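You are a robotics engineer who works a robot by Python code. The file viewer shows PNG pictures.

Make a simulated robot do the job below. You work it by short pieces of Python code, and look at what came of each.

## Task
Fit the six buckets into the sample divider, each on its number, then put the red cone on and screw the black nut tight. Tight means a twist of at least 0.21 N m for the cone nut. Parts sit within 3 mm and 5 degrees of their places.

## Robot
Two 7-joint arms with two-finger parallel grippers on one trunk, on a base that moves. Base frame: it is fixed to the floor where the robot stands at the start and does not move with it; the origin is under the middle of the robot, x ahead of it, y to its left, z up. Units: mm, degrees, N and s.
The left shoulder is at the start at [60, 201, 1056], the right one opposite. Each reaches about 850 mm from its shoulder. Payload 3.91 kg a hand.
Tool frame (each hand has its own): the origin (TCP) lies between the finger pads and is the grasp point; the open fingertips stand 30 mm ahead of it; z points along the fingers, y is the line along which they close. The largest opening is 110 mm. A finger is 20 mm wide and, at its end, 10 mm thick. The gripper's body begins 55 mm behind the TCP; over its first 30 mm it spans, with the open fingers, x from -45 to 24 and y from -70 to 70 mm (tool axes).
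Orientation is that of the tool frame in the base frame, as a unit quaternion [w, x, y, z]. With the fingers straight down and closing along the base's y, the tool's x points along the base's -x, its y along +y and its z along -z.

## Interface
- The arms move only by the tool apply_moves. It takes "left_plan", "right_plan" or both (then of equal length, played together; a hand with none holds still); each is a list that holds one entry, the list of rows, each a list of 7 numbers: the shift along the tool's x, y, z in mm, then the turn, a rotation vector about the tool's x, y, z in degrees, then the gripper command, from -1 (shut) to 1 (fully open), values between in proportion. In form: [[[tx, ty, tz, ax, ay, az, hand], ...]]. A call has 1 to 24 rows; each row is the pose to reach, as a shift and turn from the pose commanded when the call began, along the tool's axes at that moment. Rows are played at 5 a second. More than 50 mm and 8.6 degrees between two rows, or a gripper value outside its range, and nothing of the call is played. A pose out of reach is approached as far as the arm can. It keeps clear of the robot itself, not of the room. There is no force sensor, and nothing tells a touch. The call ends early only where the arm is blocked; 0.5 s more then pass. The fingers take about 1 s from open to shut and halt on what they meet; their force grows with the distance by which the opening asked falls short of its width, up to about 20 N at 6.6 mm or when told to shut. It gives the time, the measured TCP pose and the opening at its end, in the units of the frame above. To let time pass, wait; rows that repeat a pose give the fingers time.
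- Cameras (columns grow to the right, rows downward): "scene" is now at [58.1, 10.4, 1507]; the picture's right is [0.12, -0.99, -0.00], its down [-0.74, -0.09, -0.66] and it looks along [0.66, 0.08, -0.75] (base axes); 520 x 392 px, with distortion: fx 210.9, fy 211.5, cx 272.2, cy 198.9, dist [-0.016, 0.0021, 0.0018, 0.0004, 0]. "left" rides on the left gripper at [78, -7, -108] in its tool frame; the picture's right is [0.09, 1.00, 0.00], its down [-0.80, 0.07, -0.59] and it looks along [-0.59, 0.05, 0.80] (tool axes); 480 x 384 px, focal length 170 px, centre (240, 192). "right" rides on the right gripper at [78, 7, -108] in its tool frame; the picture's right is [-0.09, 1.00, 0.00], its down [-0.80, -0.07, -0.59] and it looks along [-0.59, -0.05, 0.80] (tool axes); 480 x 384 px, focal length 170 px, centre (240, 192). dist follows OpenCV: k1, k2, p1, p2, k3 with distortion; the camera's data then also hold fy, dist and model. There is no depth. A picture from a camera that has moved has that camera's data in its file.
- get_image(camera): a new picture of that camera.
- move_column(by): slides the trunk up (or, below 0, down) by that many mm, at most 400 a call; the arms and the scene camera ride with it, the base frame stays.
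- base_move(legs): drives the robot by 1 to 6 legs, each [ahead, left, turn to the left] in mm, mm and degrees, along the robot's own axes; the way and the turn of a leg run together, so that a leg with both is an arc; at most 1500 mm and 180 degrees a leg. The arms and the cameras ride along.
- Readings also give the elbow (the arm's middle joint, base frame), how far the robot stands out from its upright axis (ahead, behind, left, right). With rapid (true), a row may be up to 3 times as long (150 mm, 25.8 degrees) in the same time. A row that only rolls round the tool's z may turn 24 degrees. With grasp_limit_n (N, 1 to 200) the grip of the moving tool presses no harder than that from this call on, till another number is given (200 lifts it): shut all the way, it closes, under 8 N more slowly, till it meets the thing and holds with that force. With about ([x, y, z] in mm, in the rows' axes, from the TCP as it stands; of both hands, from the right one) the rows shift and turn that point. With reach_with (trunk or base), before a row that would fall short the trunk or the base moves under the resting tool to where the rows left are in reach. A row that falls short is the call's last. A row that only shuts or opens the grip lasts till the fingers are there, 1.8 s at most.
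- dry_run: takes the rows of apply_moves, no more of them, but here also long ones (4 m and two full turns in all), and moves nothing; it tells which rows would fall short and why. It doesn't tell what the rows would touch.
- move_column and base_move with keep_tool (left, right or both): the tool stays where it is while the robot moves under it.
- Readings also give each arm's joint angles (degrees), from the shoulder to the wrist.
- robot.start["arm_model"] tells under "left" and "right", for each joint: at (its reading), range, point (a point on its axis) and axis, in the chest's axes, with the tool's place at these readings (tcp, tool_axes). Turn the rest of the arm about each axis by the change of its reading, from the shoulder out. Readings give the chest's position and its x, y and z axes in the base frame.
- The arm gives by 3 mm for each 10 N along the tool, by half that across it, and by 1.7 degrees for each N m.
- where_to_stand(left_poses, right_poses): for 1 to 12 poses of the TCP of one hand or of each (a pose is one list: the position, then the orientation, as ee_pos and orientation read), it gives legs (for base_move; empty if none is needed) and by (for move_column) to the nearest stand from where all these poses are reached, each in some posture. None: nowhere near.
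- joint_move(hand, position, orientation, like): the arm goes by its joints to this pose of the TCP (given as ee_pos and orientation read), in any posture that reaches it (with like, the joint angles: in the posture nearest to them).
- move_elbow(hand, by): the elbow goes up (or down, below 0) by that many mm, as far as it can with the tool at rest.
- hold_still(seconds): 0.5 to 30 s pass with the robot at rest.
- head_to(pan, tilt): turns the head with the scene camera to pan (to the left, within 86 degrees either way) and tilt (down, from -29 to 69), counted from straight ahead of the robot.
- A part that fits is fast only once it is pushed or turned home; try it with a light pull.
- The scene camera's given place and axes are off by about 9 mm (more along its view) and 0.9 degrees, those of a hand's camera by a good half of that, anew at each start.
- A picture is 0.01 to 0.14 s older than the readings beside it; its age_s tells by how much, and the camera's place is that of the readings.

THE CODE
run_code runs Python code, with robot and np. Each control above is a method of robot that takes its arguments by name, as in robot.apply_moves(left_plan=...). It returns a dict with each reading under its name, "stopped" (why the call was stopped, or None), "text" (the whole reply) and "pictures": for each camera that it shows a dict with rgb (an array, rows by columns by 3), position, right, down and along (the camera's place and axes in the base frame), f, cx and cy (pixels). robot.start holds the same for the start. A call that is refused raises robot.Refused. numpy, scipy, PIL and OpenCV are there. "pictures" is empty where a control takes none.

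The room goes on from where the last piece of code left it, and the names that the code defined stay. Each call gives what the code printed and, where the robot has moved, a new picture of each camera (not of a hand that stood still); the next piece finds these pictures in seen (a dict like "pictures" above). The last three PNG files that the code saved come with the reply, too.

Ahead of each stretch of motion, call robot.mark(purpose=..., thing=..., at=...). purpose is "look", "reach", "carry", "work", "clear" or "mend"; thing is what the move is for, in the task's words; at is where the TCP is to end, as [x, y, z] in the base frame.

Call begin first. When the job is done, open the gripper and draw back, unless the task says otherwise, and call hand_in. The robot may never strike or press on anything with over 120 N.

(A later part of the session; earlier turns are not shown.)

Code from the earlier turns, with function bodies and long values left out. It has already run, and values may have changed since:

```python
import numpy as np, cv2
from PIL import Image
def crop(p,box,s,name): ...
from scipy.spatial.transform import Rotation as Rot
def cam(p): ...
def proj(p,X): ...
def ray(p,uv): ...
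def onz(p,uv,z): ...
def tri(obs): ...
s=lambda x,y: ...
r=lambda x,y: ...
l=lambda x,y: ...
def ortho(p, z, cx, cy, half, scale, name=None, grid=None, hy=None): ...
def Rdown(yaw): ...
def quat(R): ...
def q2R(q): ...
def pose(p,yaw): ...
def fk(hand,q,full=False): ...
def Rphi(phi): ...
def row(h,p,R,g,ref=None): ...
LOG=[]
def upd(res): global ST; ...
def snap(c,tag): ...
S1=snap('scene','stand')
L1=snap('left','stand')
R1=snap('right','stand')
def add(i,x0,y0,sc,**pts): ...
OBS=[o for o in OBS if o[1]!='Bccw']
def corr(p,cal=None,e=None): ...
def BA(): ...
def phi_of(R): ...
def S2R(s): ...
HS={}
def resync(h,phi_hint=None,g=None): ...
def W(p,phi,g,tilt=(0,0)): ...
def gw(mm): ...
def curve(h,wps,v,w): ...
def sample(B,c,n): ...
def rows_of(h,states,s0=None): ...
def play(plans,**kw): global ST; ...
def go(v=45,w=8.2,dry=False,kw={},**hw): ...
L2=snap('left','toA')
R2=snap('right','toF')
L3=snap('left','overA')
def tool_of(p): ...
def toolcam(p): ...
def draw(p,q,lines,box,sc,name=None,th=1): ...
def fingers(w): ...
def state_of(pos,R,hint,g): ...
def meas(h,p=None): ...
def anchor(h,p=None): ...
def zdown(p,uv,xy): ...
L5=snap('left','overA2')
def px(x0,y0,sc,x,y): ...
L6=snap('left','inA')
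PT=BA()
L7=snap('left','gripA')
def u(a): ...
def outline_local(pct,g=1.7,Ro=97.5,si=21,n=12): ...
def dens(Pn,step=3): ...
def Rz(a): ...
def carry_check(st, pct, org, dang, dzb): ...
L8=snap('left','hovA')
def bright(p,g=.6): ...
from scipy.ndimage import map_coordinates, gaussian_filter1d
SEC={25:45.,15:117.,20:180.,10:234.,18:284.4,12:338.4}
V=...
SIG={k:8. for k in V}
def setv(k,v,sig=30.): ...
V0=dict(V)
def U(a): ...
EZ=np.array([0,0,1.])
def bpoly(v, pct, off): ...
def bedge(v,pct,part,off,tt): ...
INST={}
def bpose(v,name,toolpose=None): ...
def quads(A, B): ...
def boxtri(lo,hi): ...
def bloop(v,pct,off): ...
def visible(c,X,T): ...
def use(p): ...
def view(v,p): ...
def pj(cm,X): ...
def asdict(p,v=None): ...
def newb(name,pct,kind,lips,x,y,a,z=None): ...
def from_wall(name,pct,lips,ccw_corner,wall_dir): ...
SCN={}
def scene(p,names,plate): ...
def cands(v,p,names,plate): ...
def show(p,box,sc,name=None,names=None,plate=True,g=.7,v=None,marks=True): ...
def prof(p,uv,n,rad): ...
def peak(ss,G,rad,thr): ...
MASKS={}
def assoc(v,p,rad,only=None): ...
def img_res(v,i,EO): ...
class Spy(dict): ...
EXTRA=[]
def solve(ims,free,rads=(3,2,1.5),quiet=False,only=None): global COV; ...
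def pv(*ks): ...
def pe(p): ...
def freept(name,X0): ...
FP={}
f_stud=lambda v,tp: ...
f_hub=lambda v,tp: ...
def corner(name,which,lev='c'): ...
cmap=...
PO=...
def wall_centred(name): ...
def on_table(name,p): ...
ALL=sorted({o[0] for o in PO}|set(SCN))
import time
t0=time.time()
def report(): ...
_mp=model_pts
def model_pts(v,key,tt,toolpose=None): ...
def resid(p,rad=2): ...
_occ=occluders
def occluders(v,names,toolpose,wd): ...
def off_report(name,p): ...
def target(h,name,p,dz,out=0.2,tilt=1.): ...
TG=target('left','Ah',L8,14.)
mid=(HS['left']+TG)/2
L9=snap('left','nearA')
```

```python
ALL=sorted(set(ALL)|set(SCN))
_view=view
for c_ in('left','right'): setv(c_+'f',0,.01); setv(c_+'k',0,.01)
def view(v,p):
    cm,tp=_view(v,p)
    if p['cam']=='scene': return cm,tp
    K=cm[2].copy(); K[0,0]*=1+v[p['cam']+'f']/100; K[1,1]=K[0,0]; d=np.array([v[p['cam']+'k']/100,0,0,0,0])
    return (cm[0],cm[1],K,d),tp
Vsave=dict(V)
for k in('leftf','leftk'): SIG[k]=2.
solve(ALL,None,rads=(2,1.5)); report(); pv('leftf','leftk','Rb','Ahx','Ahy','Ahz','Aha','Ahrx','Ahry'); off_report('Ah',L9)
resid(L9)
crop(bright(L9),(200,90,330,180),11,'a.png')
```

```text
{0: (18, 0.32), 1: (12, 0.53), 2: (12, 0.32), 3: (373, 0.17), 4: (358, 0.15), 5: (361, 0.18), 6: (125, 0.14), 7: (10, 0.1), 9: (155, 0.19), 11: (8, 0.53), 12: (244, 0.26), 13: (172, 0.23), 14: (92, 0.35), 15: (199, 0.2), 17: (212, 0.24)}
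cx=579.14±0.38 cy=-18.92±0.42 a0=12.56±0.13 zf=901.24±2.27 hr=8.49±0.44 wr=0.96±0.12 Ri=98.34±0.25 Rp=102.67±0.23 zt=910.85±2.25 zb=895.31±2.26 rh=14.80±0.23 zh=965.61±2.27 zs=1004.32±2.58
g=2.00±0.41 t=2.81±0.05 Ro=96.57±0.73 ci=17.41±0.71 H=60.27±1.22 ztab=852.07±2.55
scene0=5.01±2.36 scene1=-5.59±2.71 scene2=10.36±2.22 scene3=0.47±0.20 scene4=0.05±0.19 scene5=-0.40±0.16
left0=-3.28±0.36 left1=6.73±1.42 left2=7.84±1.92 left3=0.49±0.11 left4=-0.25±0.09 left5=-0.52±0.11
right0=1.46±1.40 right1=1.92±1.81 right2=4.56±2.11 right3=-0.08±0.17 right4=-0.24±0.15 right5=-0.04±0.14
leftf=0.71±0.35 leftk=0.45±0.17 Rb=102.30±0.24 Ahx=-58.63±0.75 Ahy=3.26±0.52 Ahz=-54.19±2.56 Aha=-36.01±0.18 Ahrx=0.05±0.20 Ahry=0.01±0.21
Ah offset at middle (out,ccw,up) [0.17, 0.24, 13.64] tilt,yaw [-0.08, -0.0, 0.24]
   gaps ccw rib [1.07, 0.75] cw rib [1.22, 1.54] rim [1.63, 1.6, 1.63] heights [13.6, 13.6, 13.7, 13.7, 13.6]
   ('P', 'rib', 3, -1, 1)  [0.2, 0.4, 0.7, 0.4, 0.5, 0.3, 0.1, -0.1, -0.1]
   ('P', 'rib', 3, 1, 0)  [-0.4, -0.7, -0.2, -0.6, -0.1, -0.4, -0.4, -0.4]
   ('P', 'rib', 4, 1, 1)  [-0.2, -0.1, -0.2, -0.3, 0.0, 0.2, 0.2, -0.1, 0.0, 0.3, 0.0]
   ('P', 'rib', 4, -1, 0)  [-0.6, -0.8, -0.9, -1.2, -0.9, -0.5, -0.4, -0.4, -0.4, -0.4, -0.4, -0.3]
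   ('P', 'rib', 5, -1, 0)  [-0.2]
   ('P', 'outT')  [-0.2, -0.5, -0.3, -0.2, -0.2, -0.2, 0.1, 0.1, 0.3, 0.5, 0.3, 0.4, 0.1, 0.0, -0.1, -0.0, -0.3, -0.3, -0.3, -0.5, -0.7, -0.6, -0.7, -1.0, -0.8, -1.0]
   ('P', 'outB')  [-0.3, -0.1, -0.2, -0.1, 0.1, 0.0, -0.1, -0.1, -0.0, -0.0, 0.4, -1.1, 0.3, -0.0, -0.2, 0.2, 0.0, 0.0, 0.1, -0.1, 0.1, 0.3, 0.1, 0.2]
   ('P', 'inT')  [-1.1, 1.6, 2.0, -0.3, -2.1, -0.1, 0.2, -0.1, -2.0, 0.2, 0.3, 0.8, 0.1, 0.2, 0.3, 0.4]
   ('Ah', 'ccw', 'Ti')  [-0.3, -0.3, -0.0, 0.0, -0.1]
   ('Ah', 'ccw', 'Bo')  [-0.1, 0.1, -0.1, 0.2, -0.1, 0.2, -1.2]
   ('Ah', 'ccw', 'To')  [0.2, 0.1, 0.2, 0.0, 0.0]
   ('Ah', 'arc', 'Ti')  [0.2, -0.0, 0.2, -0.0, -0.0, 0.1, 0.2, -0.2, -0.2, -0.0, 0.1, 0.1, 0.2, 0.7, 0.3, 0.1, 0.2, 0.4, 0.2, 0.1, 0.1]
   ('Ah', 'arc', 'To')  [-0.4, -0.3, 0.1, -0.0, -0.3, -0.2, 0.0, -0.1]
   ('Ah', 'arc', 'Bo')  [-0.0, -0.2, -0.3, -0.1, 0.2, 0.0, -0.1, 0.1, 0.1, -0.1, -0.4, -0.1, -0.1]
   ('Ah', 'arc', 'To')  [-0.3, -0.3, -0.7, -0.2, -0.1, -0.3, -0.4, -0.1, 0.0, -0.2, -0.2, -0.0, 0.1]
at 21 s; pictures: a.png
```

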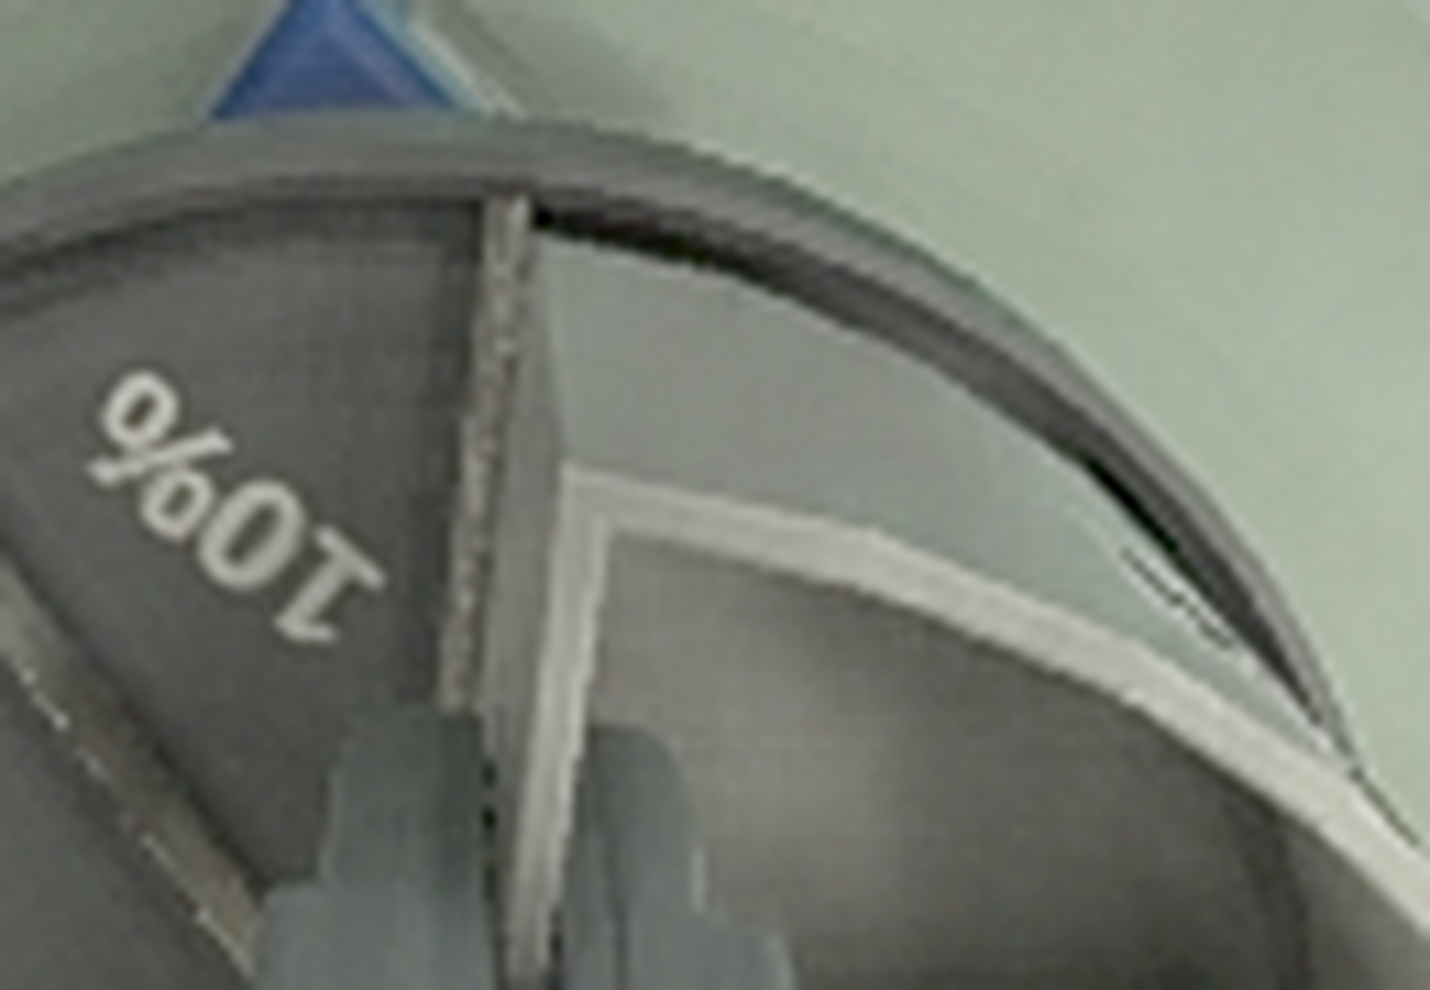

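```python
for k in('leftf','leftk','rightf','rightk'): SIG[k]=.4
def snapfit(c,tag,names,plate=1,free=None,rads=(3,2,1.5)):
    p=snap(c,tag); p['i']=len(LOG)-1; scene(p,names,plate)
    solve([p['i']],lambda k:k.startswith(f"e{p['i']}_") or (free is not None and free(k)),rads=rads); pe(p); return p
TG=target('left','Ah',L9,-0.7,out=.4)
m1=TG.copy(); m1[2]=HS['left'][2]-2.5
go(left=[m1,TG],v=4)
L10=snapfit('left','downA',['Ah']); off_report('Ah',L10)
show(L10,(120,80,360,230),6,'a.png');
```

```text
delta [-0.41, 0.19, -14.3, -0.24, -0.08, -0.02, 0.0]
left t 21.9 cmd [536.8 -60.8 956.7 228.5   0.2   0.1] meas [537.9 -61.6 956.9 228.8  -0.    0.1] w 2.8 q [-54.8, 40.4, -9.1, 104.7, -9.9, 50.5, 91.1] elbow [355.1, 100.9, 1362.2]
{18: (201, 0.27)}
18 downA [-0.03, -0.44, -0.76, -0.01, 0.02, -0.01]
Ah offset at middle (out,ccw,up) [0.59, -0.28, 1.05] tilt,yaw [0.06, -0.09, 0.17]
   gaps ccw rib [1.7, 1.47] cw rib [1.08, 1.3] rim [1.55, 1.18, 1.03] heights [1.0, 1.1, 1.0, 1.0, 1.1]
at 22 s; pictures: scene, left, a.png
```

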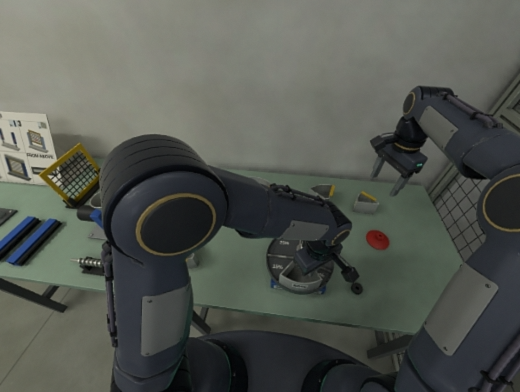

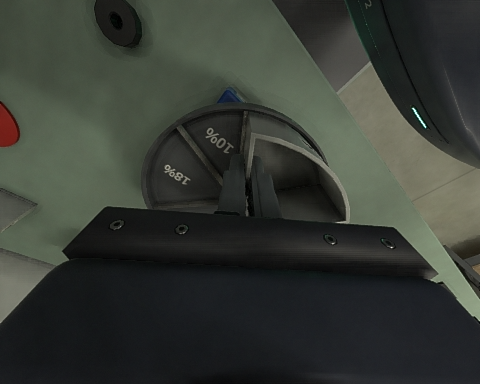

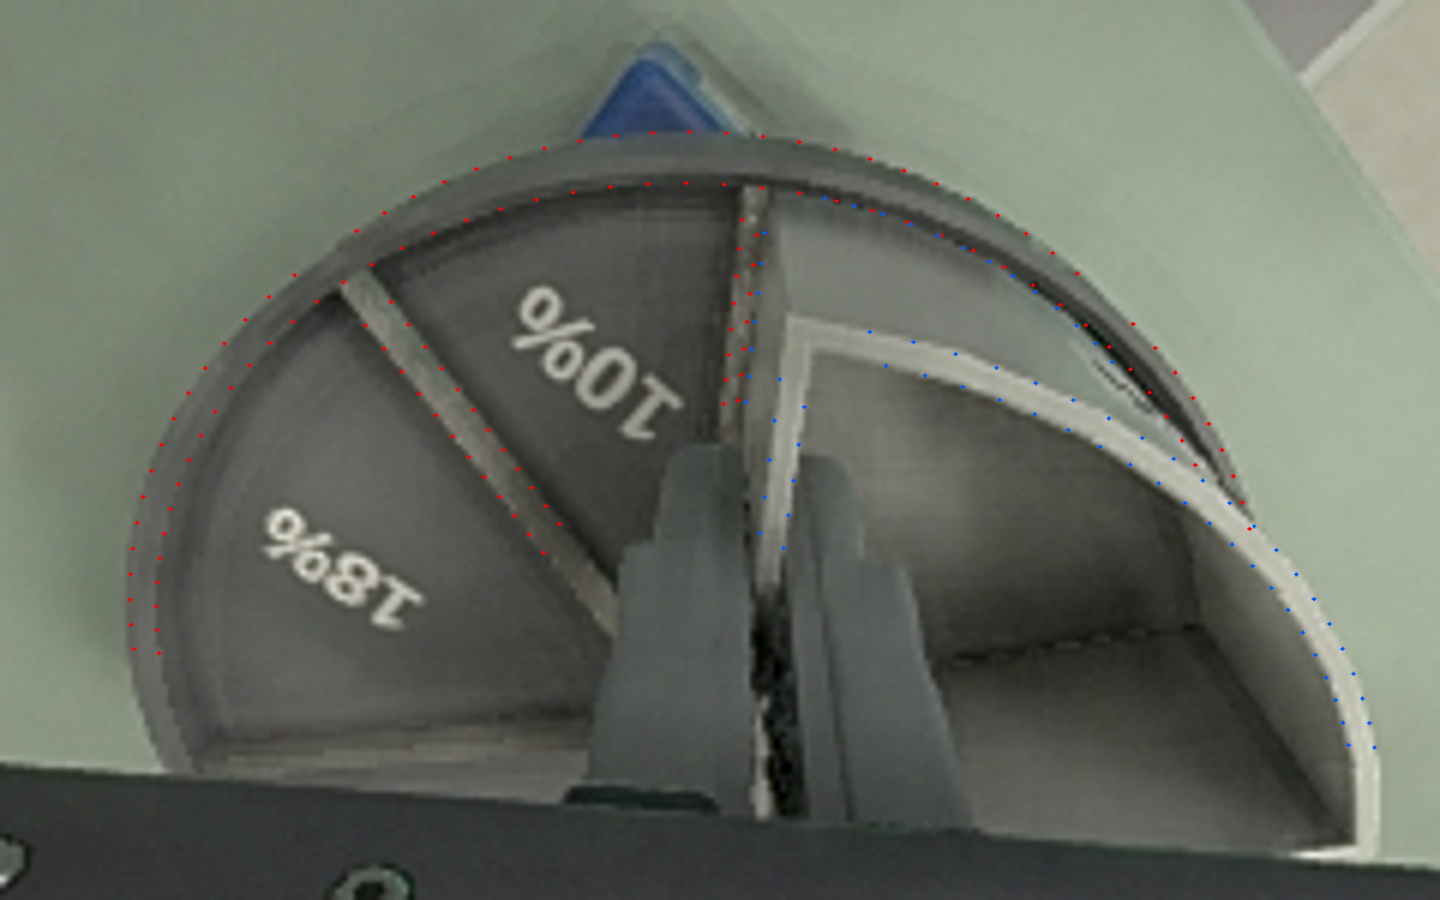

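```python
cm,tp=view(V,L10); o,R=bpose(V,'Ah',tp); newb('Ap',20,'free',[],o[0],o[1],phi_of(R)%360,o[2])
robot.mark(purpose='clear',thing='20 % bucket',at=[537,-61,1020])
s_=HS['left'].copy(); s_[6]=gw(26); play({'left':[s_]})
anchor('right')
x,y,z,ph=HS['left'][:4]
wl=[W([x,y,z+35],ph,gw(26)),W([x,y+2,z+70],ph-2,gw(26)),W([575,60,1085],195,gw(30)),W([680,310,1080],125,gw(36))]
wr_=[W([870,-195,1030],108,gw(40)),W([880,-195,972],103,gw(32))]
robot.mark(purpose='reach',thing='10 % bucket (right hand), 12 % bucket (left hand)',at=[880,-195,908])
go(left=wl,right=wr_,v=35)
R3=snap('right','overF');L11=snap('left','toC');S11=snap('scene','overF')
crop(R3,(130,20,410,230),5,'a.png'); crop(S11,(250,215,350,305),10,'b.png')
```

```text
left t 22.8 cmd [536.8 -60.8 956.7 228.5   0.2   0.1] meas [539.1 -61.8 955.7 228.8   0.2   0.1] w 25.4 q [-54.9, 40.6, -9.1, 104.8, -10.0, 50.3, 91.2] elbow [358.7, 99.2, 1362.1]
anchor right shift [0.8, -0.54, 1.09, 0.43, 0.28, -0.07]
left t 27.5 cmd [ 680.  310. 1080.  125.    0.    0.] meas [ 679.7  308.4 1081.   125.1   -0.    -0.3] w 35.5 q [-3.6, 31.0, -1.1, 69.1, -19.6, 81.0, -61.2] elbow [369.6, 276.0, 1332.4]
right t 27.5 cmd [ 880. -195.  972.  103.    0.    0.] meas [ 878.1 -192.2  972.7  102.8    0.3   -0.1] w 31.9 q [-6.0, 53.3, -21.3, 50.6, -2.8, 75.5, 83.2] elbow [573.5, -227.3, 1257.5]
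at 28 s; pictures: scene, right, left, a.png, b.png
```

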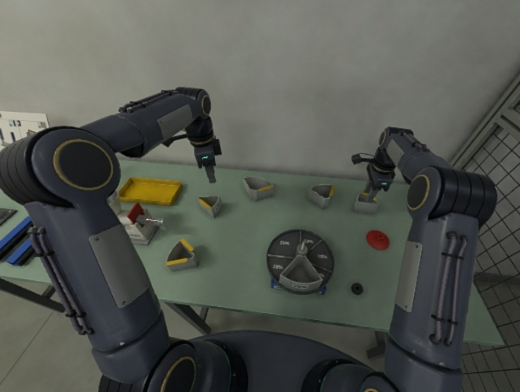

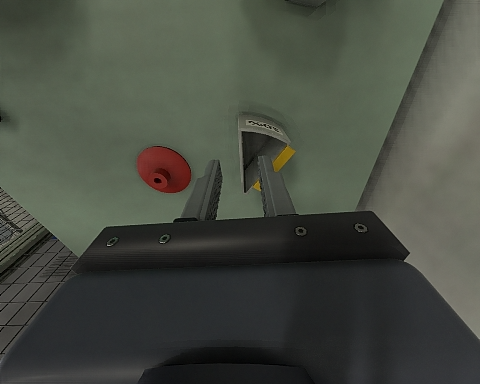

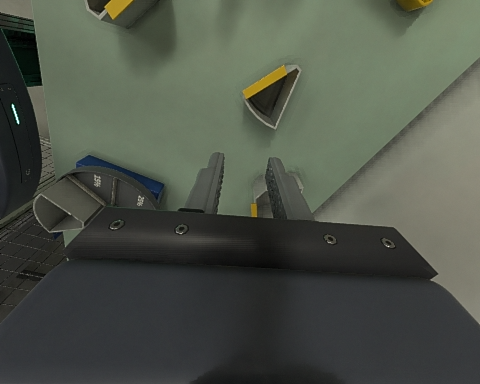

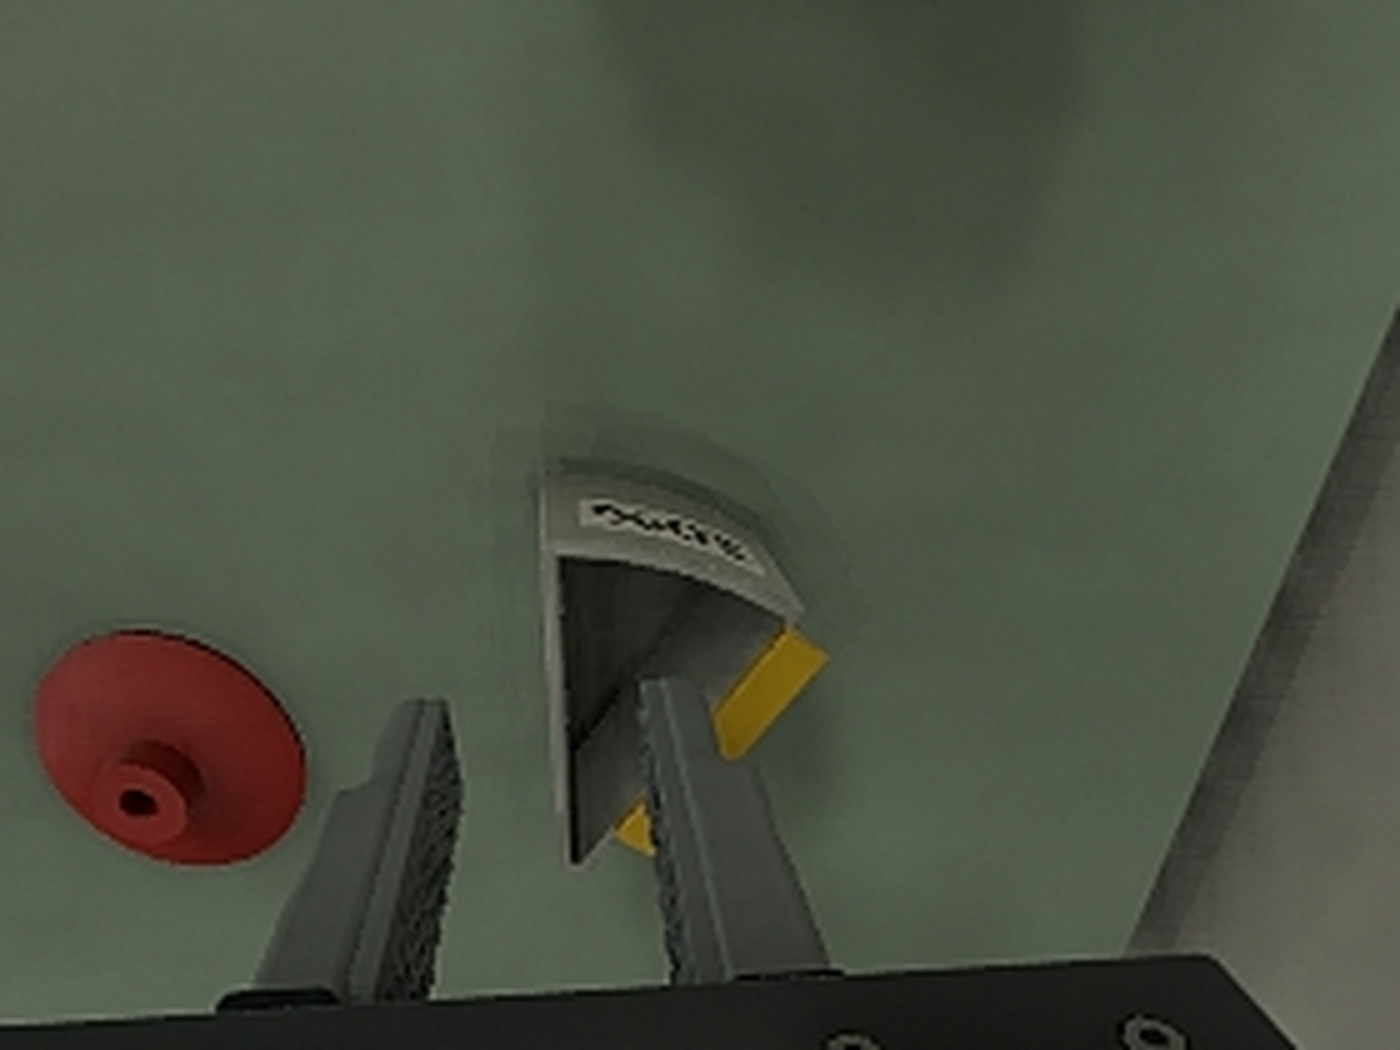

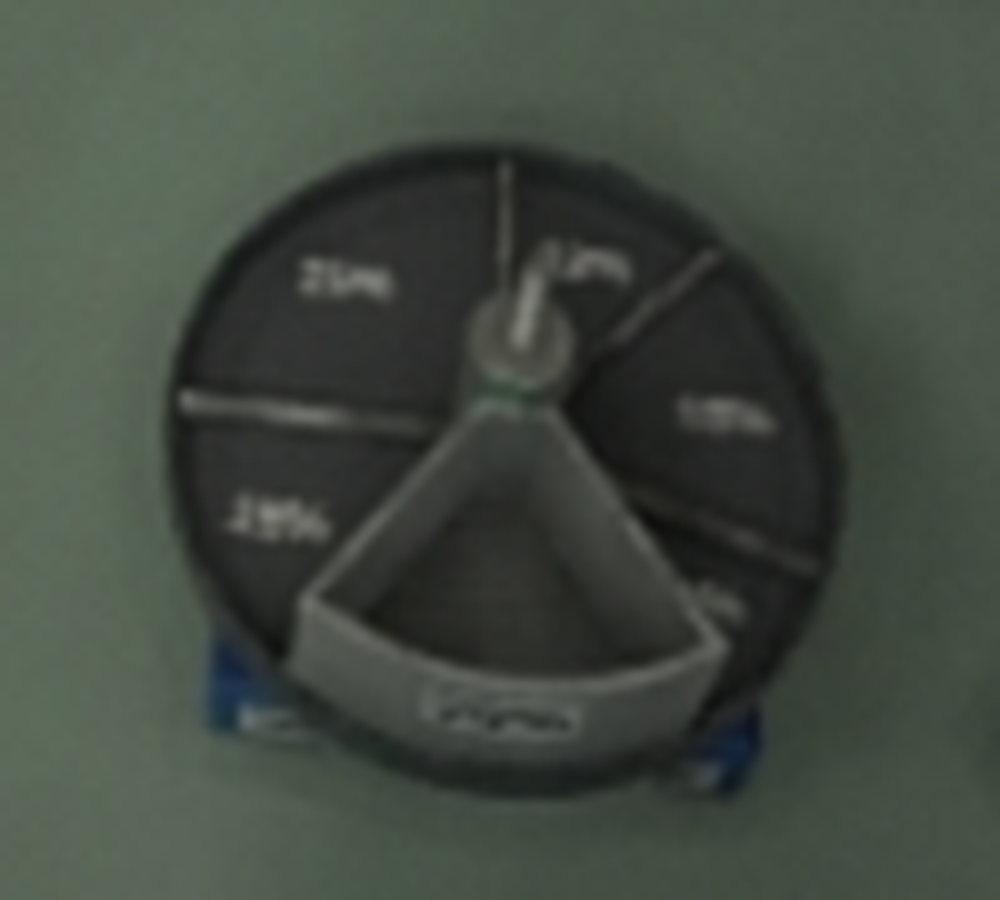

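```python
for i,p in enumerate(LOG): p['i']=i
def tiles(items,h=12,sc=12,name='a.png',cols=4):
    T=[]
    for p,(x,y) in items:
        T.append(np.array(Image.fromarray(bright(p)['rgb']).crop((x-h,y-h,x+h,y+h)).resize((2*h*sc,2*h*sc),Image.BICUBIC)))
    while len(T)%cols: T.append(T[0]*0)
    Image.fromarray(np.vstack([np.hstack(T[i:i+cols]) for i in range(0,len(T),cols)])).save(name)
SC=[(L11,(116,225)),(L11,(181,229)),(L11,(330,239)),(L11,(388,243)),(R3,(112,241)),(R3,(165,238)),(R3,(301,231)),(R3,(361,228))]
tiles(SC)
FT=[(L1,(178,155)),(L1,(311,167)),(L11,(222,158)),(L11,(268,162)),(R1,(178,170)),(R1,(305,158)),(R3,(219,166)),(R3,(260,162))]
tiles(FT,h=18,sc=9,name='b.png')
```

```text
at 28 s; pictures: a.png, b.png
```

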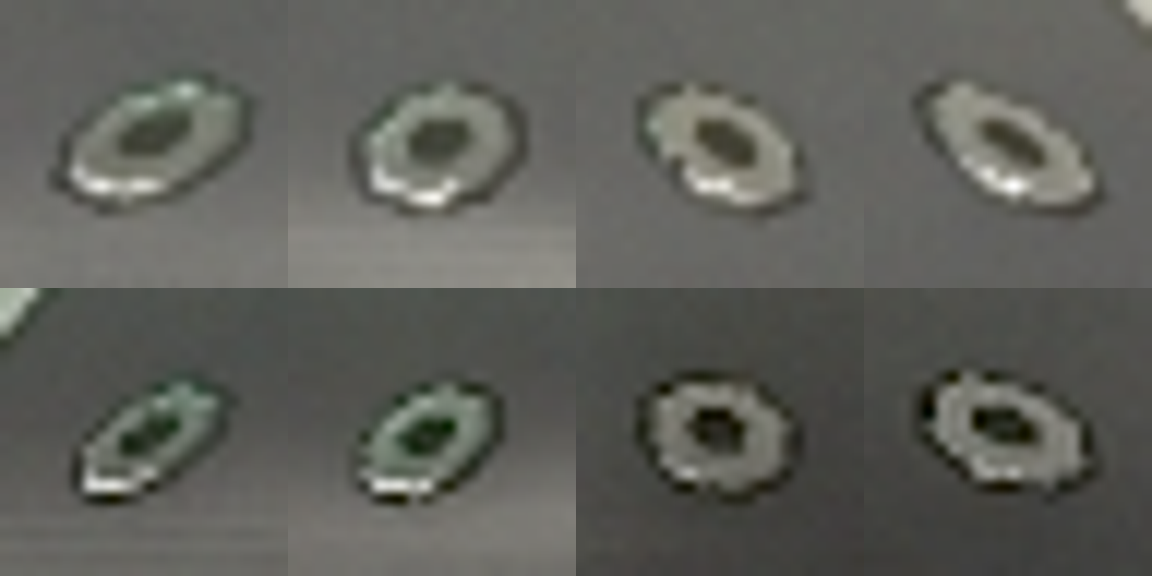

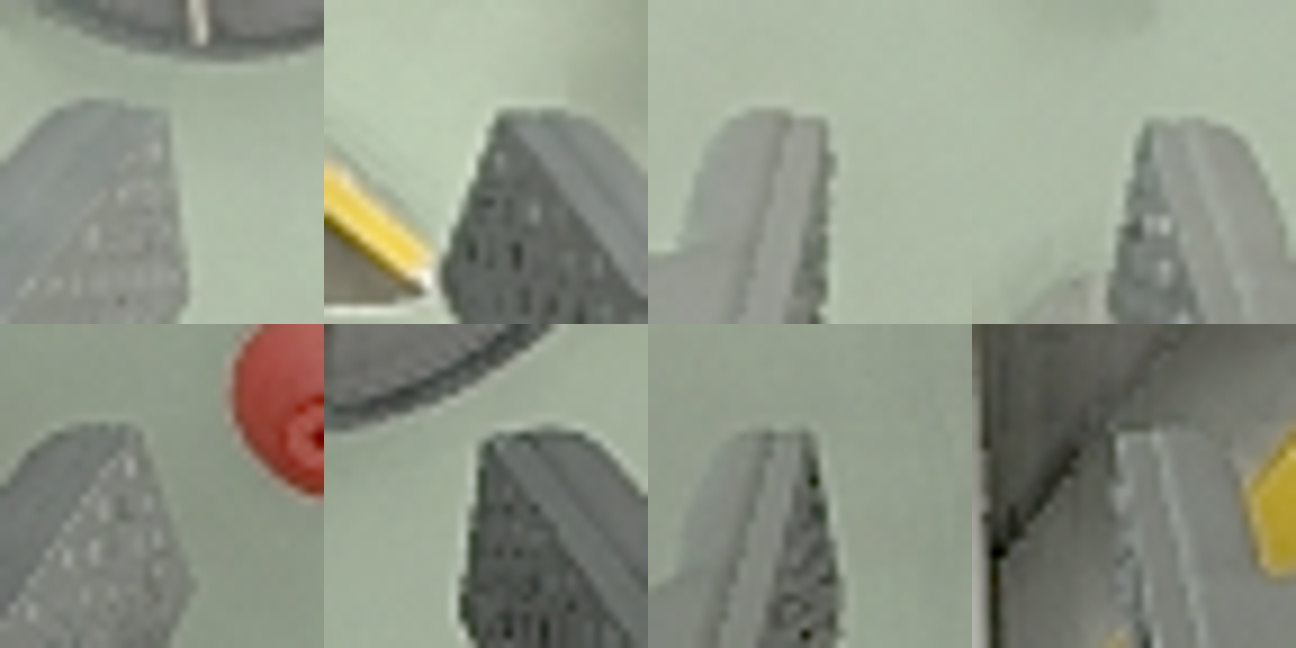

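```python
for k,val,sg in(('sx',24,2.),('sz',-70,10),('sy1',25,10),('sy2',48,10),('fx',10,1.),('fz',30,.7),('fd',.7,1.)): setv(k,val,sg)
def tpt(fn): return lambda v,tp:tp[0]+tp[1]@np.array(fn(v))
clk=[(154,135),(440-288,141),(726-576,143),(1013-864,142),(151,434-288),(429-288,434-288),(717-576,430-288),(1003-864,426-288)]
for j,((p,(x,y)),c_) in enumerate(zip(SC,clk)):
    use(p); sg,key=[(-1,'sy2'),(-1,'sy1'),(1,'sy1'),(1,'sy2')][j%4]
    PO.append((p['i'],tpt(lambda v,sg=sg,key=key:[v['sx'],sg*v[key],v['sz']]),px(x-12,y-12,12,*c_),.25))
clk=[(168,110),(499-324,110),(829-648,119),(1148-972,120),(137,425-324),(484-324,432-324),(810-648,430-324),(1117-972,432-324)]
for j,((p,(x,y)),c_) in enumerate(zip(FT,clk)):
    sg=-1 if j%2==0 else 1; wd=p['st'][p['cam']+'_width']
    PO.append((p['i'],tpt(lambda v,sg=sg,wd=wd:[v['fx'],sg*(wd/2+v['fd']),v['fz']]),px(x-18,y-18,9,*c_),.4))
for pct in SEC: setv(f'ci{pct}',20.7*np.cos(np.radians(pct*1.8-5.5)),3)
def bpoly(v,pct,off):
    a=pct*1.8; g=v['g']+off; Ro=v['Ro']-off; ci=v[f'ci{pct}']+off
    si=max((ci-g*np.sin(np.radians(a)))/np.cos(np.radians(a)),g/np.tan(np.radians(a))+.01); da=np.degrees(np.arcsin(g/Ro))
    pi_=si*u(a)+g*u(a-90); po=Ro*u(a-da); M=np.array([1,-1,1.])
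    return pi_,po,pi_*M,po*M,a-da,Ro
V['ci20']=V['ci']
gp=lambda n:FP[n](V,None)
from_wall('F',10,[-1],gp('Fccw'),103);from_wall('E',18,[-1],gp('Eccw'),68.5);from_wall('C',12,[-1],gp('Cccw'),290.6);from_wall('D',25,[-1],gp('Dccw'),48.5)
newb('B',15,'table',[-1,1],474.5,269,93.5)
cmap={'Fccw':('F',1),'Eccw':('E',1),'Cccw':('C',1),'Dccw':('D',1),'Din1':('D',0),'Din2':('D',2)}
PO=[o for o in PO if o[1] not in [FP[k] for k in('Fccw','Eccw','Cccw','Dccw','Din2')]]
for (i,k,uv) in OBS:
    if k in cmap: PO.append((i,corner(*cmap[k]),uv,.7))
PO+=[(R2['i'],corner('E',0),px(90,0,5,1212,280),.6),(R2['i'],corner('E',2),px(90,0,5,1194,345),.6),(R3['i'],corner('F',1),px(130,20,5,555,549),.6),(R3['i'],corner('F',1,'b'),px(130,20,5,545,468),.7),(R3['i'],FP['Fin'],px(130,20,5,573,865),.7),(R3['i'],FP['cone'],px(130,20,5,139,801),.5),
     (L3['i'],corner('B',0),px(100,0,5,637,355),.6),(L3['i'],corner('B',2),px(100,0,5,696,317),.6),(L2['i'],corner('B',0),px(200,0,5,310,262),.6),(L2['i'],corner('B',2),px(200,0,5,352,275),.6),(L2['i'],corner('C',3),px(200,0,5,1030,368),1.)]
def on_bucket(name):
    def fn(v,tp):
        o,R=bpose(v,name,tp); return o+R@((bpoly(v,INST[name]['pct'],1.4)[0]+bpoly(v,INST[name]['pct'],1.4)[2])/2+v['H']*EZ)
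    return fn
PO=[(i,on_bucket('F') if fn is FP['Fin'] else fn,uv,1. if fn is FP['Fin'] else sg) for (i,fn,uv,sg) in PO]
ALL=sorted({o[0] for o in PO}|set(SCN)|{L11['i']})
solve(ALL,lambda k:k[0] in 'BCDEF' and k[1] in 'xya',rads=(0,))
for p,nm in((L1,'ABCD'),(R1,'ABCEF'),(S1,'ABCDEF'),(L2,'ABCD'),(L3,'AB')): scene(p,list(nm),1)
scene(R2,['E','F'],0);scene(R3,['F'],0);scene(L11,['C','Ap'],1)
solve(ALL,None,rads=(2.5,2,1.5)); report(); pv('sx','sz','sy1','sy2','fx','fz','fd','leftf','leftk',*[f'ci{p_}' for p_ in SEC]); pv('Ahx','Ahy','Ahz')
for n in 'FECDB': pv(n+'x',n+'y',n+'a')
show(R3,(210,100,320,205),10,'a.png');show(R2,(250,5,405,185),6,'b.png');show(L11,(225,50,320,140),10,'c.png');
```

```text
{0: (18, 0.31), 1: (12, 0.53), 2: (12, 0.32), 3: (34, 0.32), 4: (36, 0.41), 5: (32, 0.29), 6: (26, 0.56), 7: (14, 0.44), 9: (18, 0.42), 11: (8, 0.53), 12: (12, 0.46), 13: (10, 0.34), 14: (6, 0.3), 15: (8, 0.53), 19: (20, 2.4), 20: (12, 13.24)}
{0: (18, 0.31), 1: (12, 0.48), 2: (12, 0.45), 3: (671, 0.22), 4: (502, 0.14), 5: (558, 0.14), 6: (299, 0.16), 7: (136, 0.19), 9: (178, 0.21), 11: (8, 0.59), 12: (255, 0.26), 13: (182, 0.25), 14: (97, 0.38), 15: (218, 0.19), 17: (222, 0.22), 18: (209, 0.27), 19: (89, 0.3), 20: (126, 0.13)}
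cx=579.59±0.27 cy=-19.32±0.27 a0=12.56±0.08 zf=899.30±1.06 hr=8.48±0.37 wr=0.97±0.10 Ri=98.70±0.17 Rp=103.15±0.16 zt=909.19±1.04 zb=893.10±1.03 rh=14.86±0.23 zh=963.98±1.13 zs=1003.08±1.79
g=2.49±0.28 t=2.84±0.05 Ro=97.85±0.51 ci=17.41 H=60.48±0.51 ztab=849.15±1.16
scene0=-0.51±1.68 scene1=-4.12±1.80 scene2=9.49±1.28 scene3=0.53±0.14 scene4=0.47±0.14 scene5=-0.70±0.12
left0=-3.48±0.19 left1=4.90±0.63 left2=9.11±0.87 left3=0.39±0.08 left4=-0.27±0.06 left5=-0.48±0.05
right0=1.64±0.20 right1=2.82±0.64 right2=4.01±0.89 right3=-0.03±0.09 right4=-0.34±0.08 right5=-0.14±0.06
sx=23.87±0.72 sz=-65.46±1.04 sy1=25.25±0.37 sy2=45.97±0.67 fx=9.95±0.42 fz=29.85±0.67 fd=1.21±0.25 leftf=0.46±0.20 leftk=0.25±0.11 ci25=18.02±0.67 ci15=18.21±0.64 ci20=18.29±0.51 ci10=18.69±0.76 ci18=18.06±0.66 ci12=20.45±0.79
Ahx=-59.42±0.56 Ahy=3.71±0.38 Ahz=-56.83±1.15
Fx=889.12±0.67 Fy=-264.09±0.74 Fa=82.62±0.32
Ex=833.99±0.76 Ey=-66.25±0.68 Ea=31.17±0.38
Cx=690.38±0.67 Cy=425.92±0.73 Ca=270.33±0.39
Dx=775.96±0.82 Dy=226.72±0.75 Da=-0.29±0.51
Bx=475.61±0.53 By=269.19±0.71 Ba=95.50±0.73
at 28 s; pictures: a.png, b.png, c.png
```

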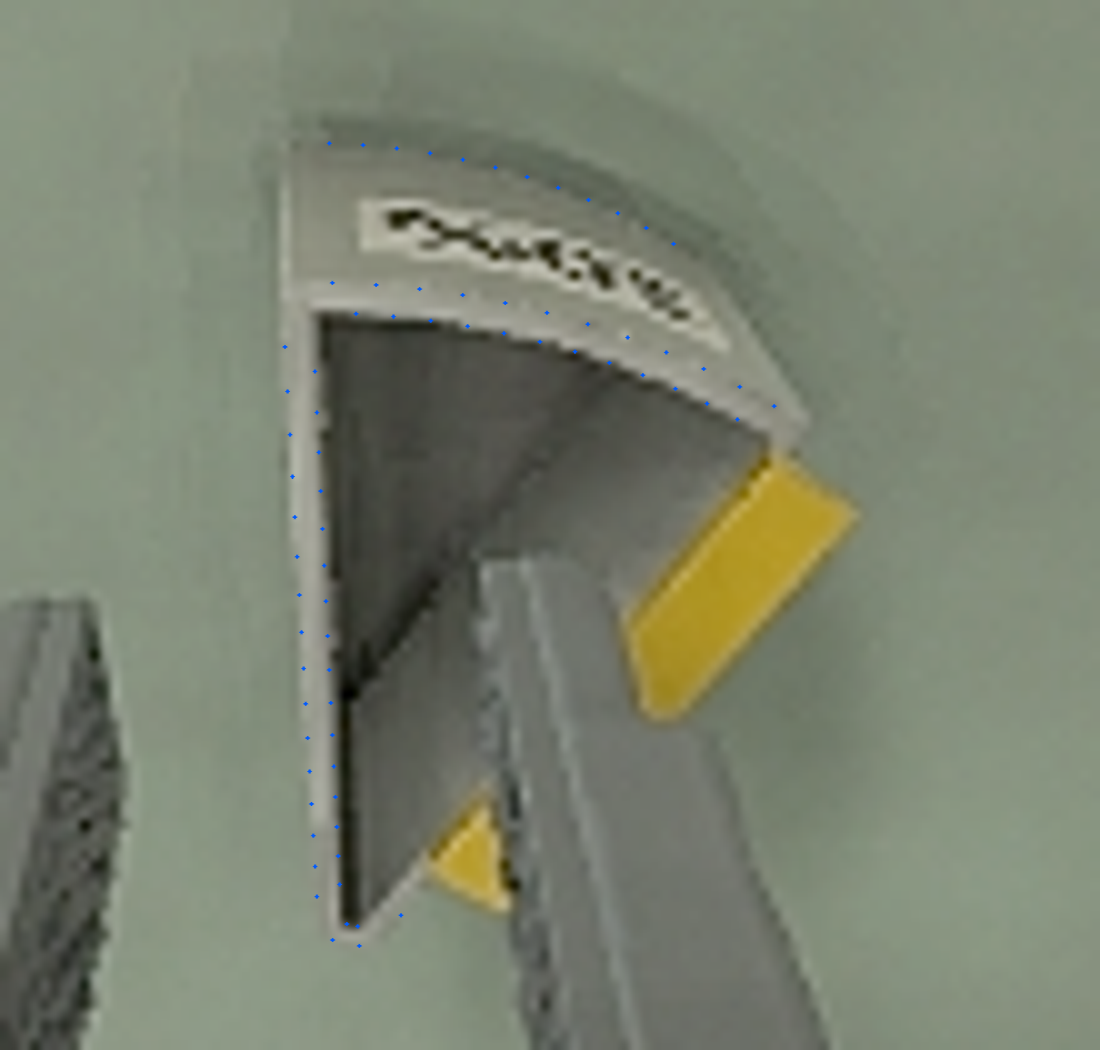

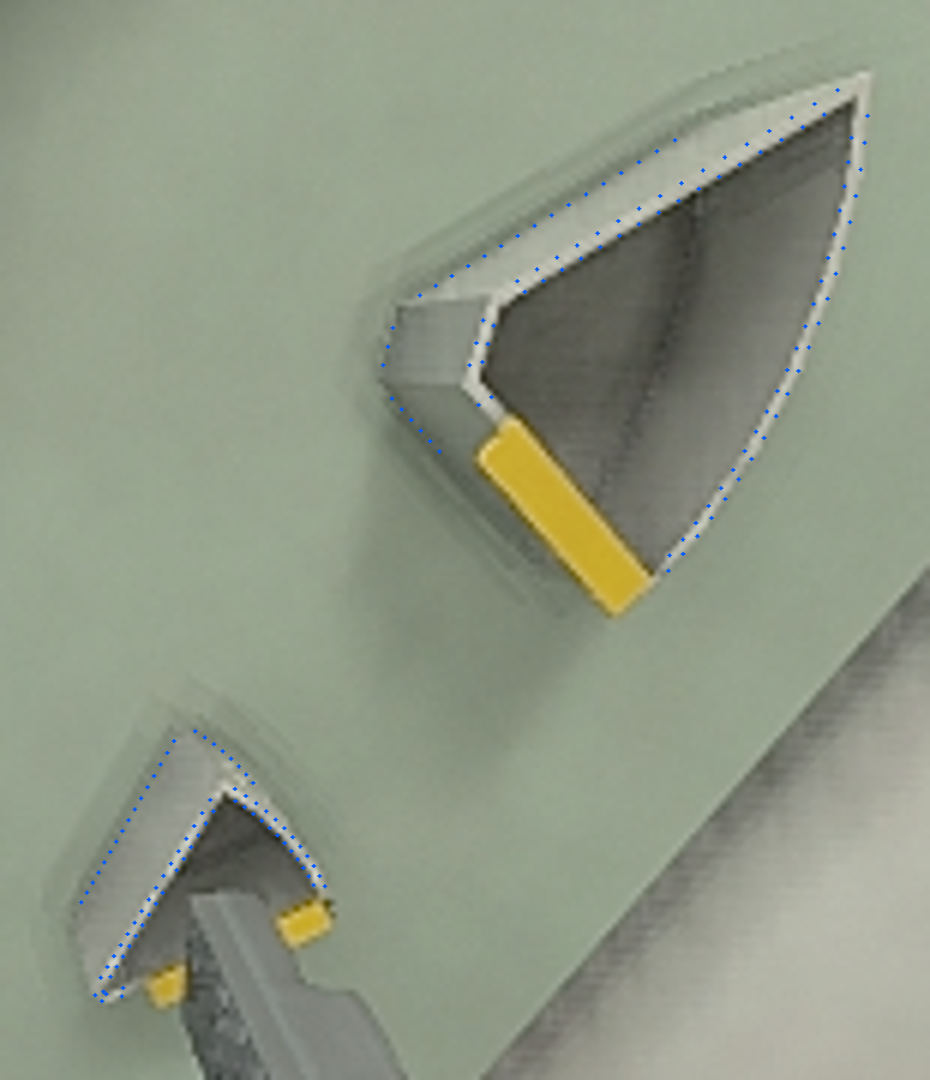

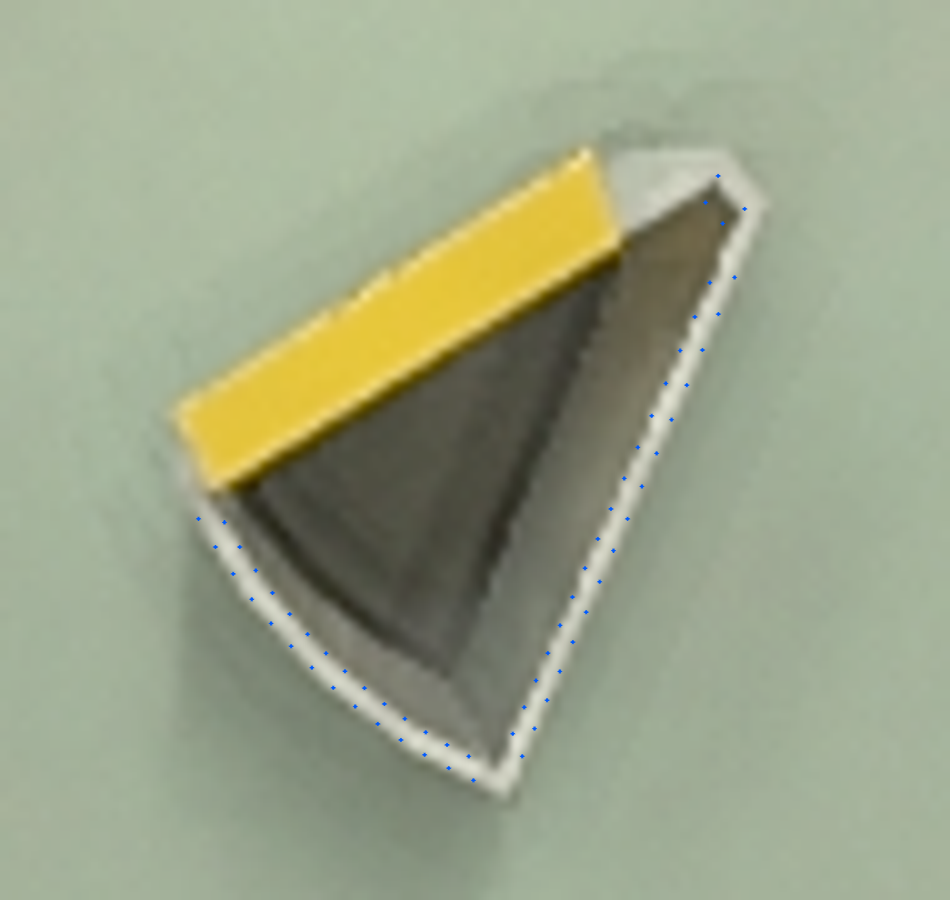

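```python
for pct in SEC: setv(f'ci{pct}',18.15,.3)
def grip_pose(name,s,dz=0,inward=False):
    o,R=bpose(V,name); a=INST[name]['pct']*1.8; X=R@(s*u(a)+(V['g']+V['t']/2)*u(a-90))+o+(V['H']+dz)*EZ
    return X,V[name+'a']+a+(180 if inward else 0)
def fanchor(h,p):
    cm,(t,Rt)=view(V,p); m=state_of(t,Rt,HS[h][3],HS[h][6]); print('anchor',h,np.round(m[:6]-HS[h][:6],2).tolist()); HS[h]=HS[h].copy(); HS[h][:4]=m[:4]
def grip_down(h,X,ph,w0,w1,v=10):
    ph+=360*round((HS[h][3]-ph)/360); tl=HS[h][4:6]
    res=go(**{h:[W([X[0],X[1],max(X[2]+42,HS[h][2]-16)],ph,gw(w0),tl),W(X,ph,gw(w1),tl)]},v=v)
    return not res['stopped']
def shut(h,**kw):
    s_=HS[h].copy(); s_[6]=-1; return play({h:[s_]},**kw)
def to_hand(name,src,p):
    cm,(t,Rt)=view(V,p); o,R=bpose(V,src); Rl=Rt@np.diag([1,-1,-1.]); ol=Rl.T@(o-t); a=phi_of(Rl.T@R)
    newb(name,INST[src]['pct'],'hand',INST[src]['lips'],ol[0],ol[1],a,ol[2])
fanchor('right',R3)
X,ph=grip_pose('F',69,0); print(X,ph)
robot.mark(purpose='reach',thing='10 % bucket',at=X.round().tolist())
if grip_down('right',X,ph,26,20):
    R4=snapfit('right','atF',['F'],0); show(R4,(190,90,350,220),6,'b.png')
    cm,(t,Rt)=view(V,R4); print('wall in tool frame',Rt.T@(X-t))
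```

```text
anchor right [-1.17, 2.23, 0.14, -0.13, 0.2, 0.03]
[ 880.3 -195.6  909.6] 100.6183159477775
right t 29.8 cmd [ 880.3 -195.6  909.6  100.6    0.     0. ] meas [ 880.1 -196.8  910.9  100.7    0.2    0. ] w 20.2 q [-4.0, 57.4, -21.3, 54.0, -1.9, 67.6, 84.6] elbow [589.1, -225.2, 1235.9]
{22: (51, 0.35)}
22 atF [-1.95, 0.63, -0.15, 0.04, -0.01, 0.03]
wall in tool frame [ 0.2 -0.7  0.7]
at 30 s; pictures: scene, right, b.png
```

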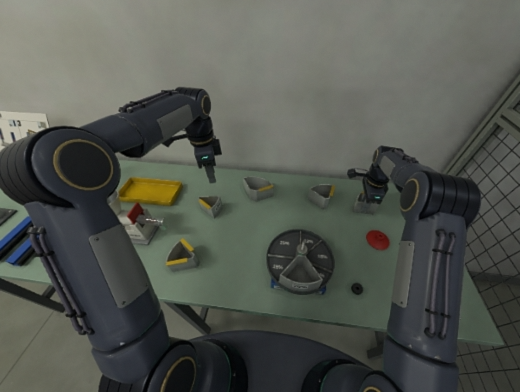

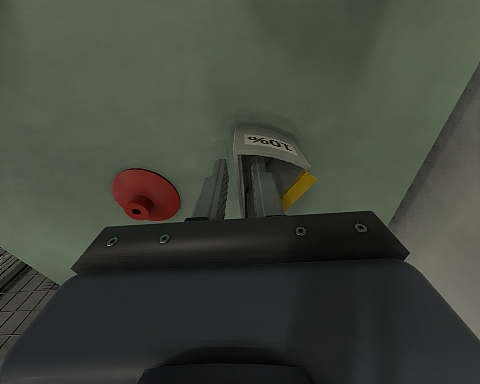

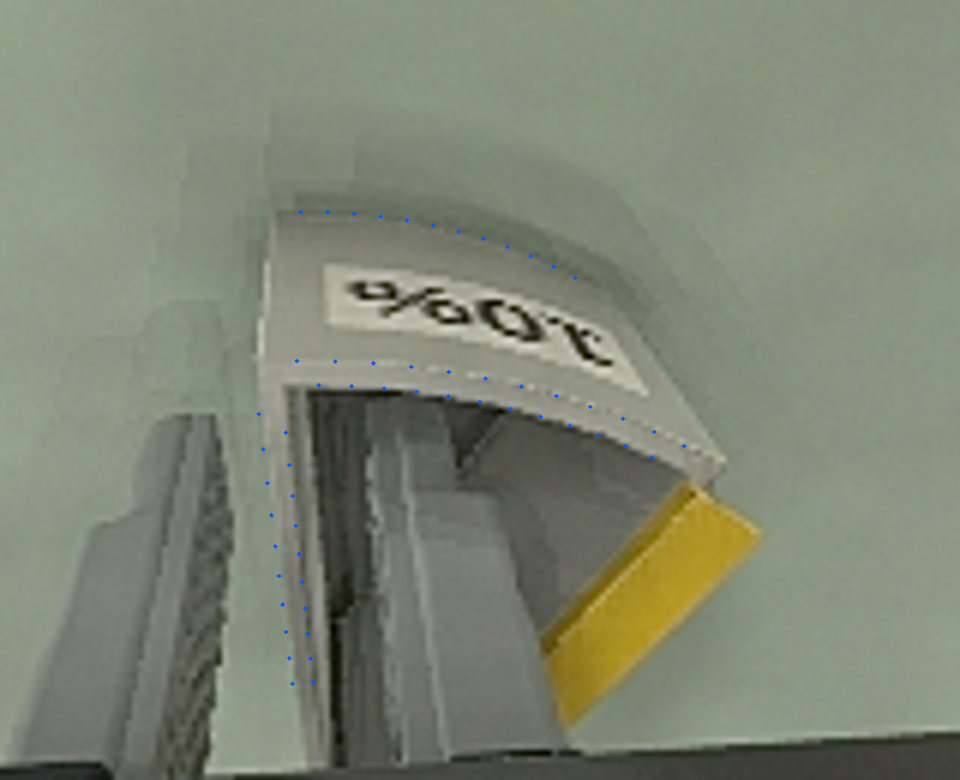

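```python
shut('right')
R5=snap('right','gripF'); R5['i']=len(LOG)-1; use(R5); to_hand('Fh','F',R5); scene(R5,['Fh'],0)
def wall_centred(name,s=60):
    def fn(v):
        a=INST[name]['pct']*1.8; o,R=bpose(v,name,(np.zeros(3),np.diag([1,-1,-1.]))); X=R@(s*u(a)+(v['g']+v['t']/2)*u(a-90)+(v['H']-15)*EZ)+o
        return np.array([X[1]/.25,((v[name+'a']+a+90)%180-90)/.4])
    return fn
EXTRA+=[wall_centred('Fh'),on_table('Fh',R5)]
solve([R5['i']],lambda k:k.startswith('Fh') or k.startswith(f"e{R5['i']}_")); pv('Fhx','Fhy','Fhz','Fha','Fhrx','Fhry')
def goal(h,name,dz,out=0,ccw=0):
    # nominal hand state that puts the held bucket over its pocket
    pct=INST[name]['pct']; am=V['a0']+SEC[pct]; ph=am-V[name+'a']
    X=np.array([V['cx'],V['cy'],V['zf']+dz])+out*u(am)+ccw*u(am+90)-Rz(ph)@np.array([V[name+'x'],V[name+'y'],V[name+'z']])
    return X,ph%360
def carry_check(h,name,st,placed):
    O=dens(bloop(V,INST[name]['pct'],0)); C=np.array([V['cx'],V['cy']]); rows_=[]
    Q=np.vstack([dens(bloop(V,p_,0))@Rz(V['a0']+SEC[p_]).T for p_ in placed])[:,:2]+C
    for s_ in st:
        o,R=bpose(V,name,(s_[:3],S2R(s_))); X=O@R.T+o
        print(s_[:4],'bottom %.0f'%X[:,2].min(),'to axis %.0f'%np.linalg.norm(X[:,:2]-C,axis=1).min(),'to placed %.0f'%np.linalg.norm(X[:,None,:2]-Q[None],axis=2).min())
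G,ph=goal('right','Fh',38,out=18,ccw=5); print(G,ph)
x,y,z,p0=HS['right'][:4]
wps=[W([x,y,z+35],p0,-1),W([x-25,y,1000],p0+20,-1),W([700,-185,1030],195,-1),W([G[0]+22,G[1]-22,G[2]+12],ph-10,-1),W(G,ph,-1)]
pl=go(right=wps,v=32,dry=True); carry_check('right','Fh',pl['right'],[20])
```

```text
right t 30.6 cmd [ 880.3 -195.6  909.6  100.6    0.     0. ] meas [ 880.2 -196.9  911.   100.7    0.2    0.1] w 2.7 q [-3.9, 57.5, -21.3, 53.8, -1.9, 67.7, 84.6] elbow [589.1, -225.2, 1235.9]
{23: (40, 0.18)}
Fhx=-69.59±0.46 Fhy=3.66±0.74 Fhz=-60.82±0.87 Fha=-17.76±0.29 Fhrx=-0.10±0.62 Fhry=0.53±0.34
[ 566.5 -106.7  998.1] 264.32380557039505
23 every row is in reach
[ 880.3 -195.6  926.6  100.6] bottom 865 to axis 329 to placed 338
[ 878.8 -195.6  957.4  101.9] bottom 896 to axis 328 to placed 336
[ 869.8 -195.6  981.9  109.5] bottom 920 to axis 317 to placed 325
[ 859.7 -195.6  996.4  117.4] bottom 935 to axis 306 to placed 313
[ 847.8 -195.5 1003.8  125.3] bottom 942 to axis 294 to placed 301
[ 833.8 -195.2 1009.5  133.3] bottom 948 to axis 281 to placed 287
[ 818.3 -194.6 1014.5  141.2] bottom 953 to axis 268 to placed 273
[ 801.5 -193.8 1018.7  149.1] bottom 957 to axis 254 to placed 259
[ 783.9 -192.8 1022.3  157. ] bottom 961 to axis 238 to placed 243
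[ 765.8 -191.5 1025.2  164.9] bottom 963 to axis 220 to placed 225
[ 747.7 -190.  1027.4  172.9] bottom 966 to axis 201 to placed 206
[ 729.9 -188.4 1028.9  180.8] bottom 967 to axis 182 to placed 186
[ 712.8 -186.6 1029.8  188.7] bottom 968 to axis 164 to placed 167
[ 696.8 -184.6 1030.   196.6] bottom 968 to axis 150 to placed 150
[ 681.7 -181.3 1029.4  204.5] bottom 968 to axis 139 to placed 135
[ 667.  -176.3 1028.   212.5] bottom 966 to axis 130 to placed 119
[ 652.7 -169.9 1026.   220.4] bottom 964 to axis 123 to placed 104
[ 638.3 -162.1 1023.2  228.3] bottom 961 to axis 117 to placed 89
[ 623.8 -153.1 1019.8  236.2] bottom 958 to axis 106 to placed 75
[ 608.8 -143.  1015.9  244.1] bottom 954 to axis 88 to placed 60
[ 593.1 -132.  1011.5  252. ] bottom 950 to axis 65 to placed 45
[ 576.3 -117.3 1004.2  260. ] bottom 942 to axis 45 to placed 28
[ 566.5 -106.7  998.1  264.3] bottom 936 to axis 36 to placed 15
at 31 s; pictures: scene, right
```

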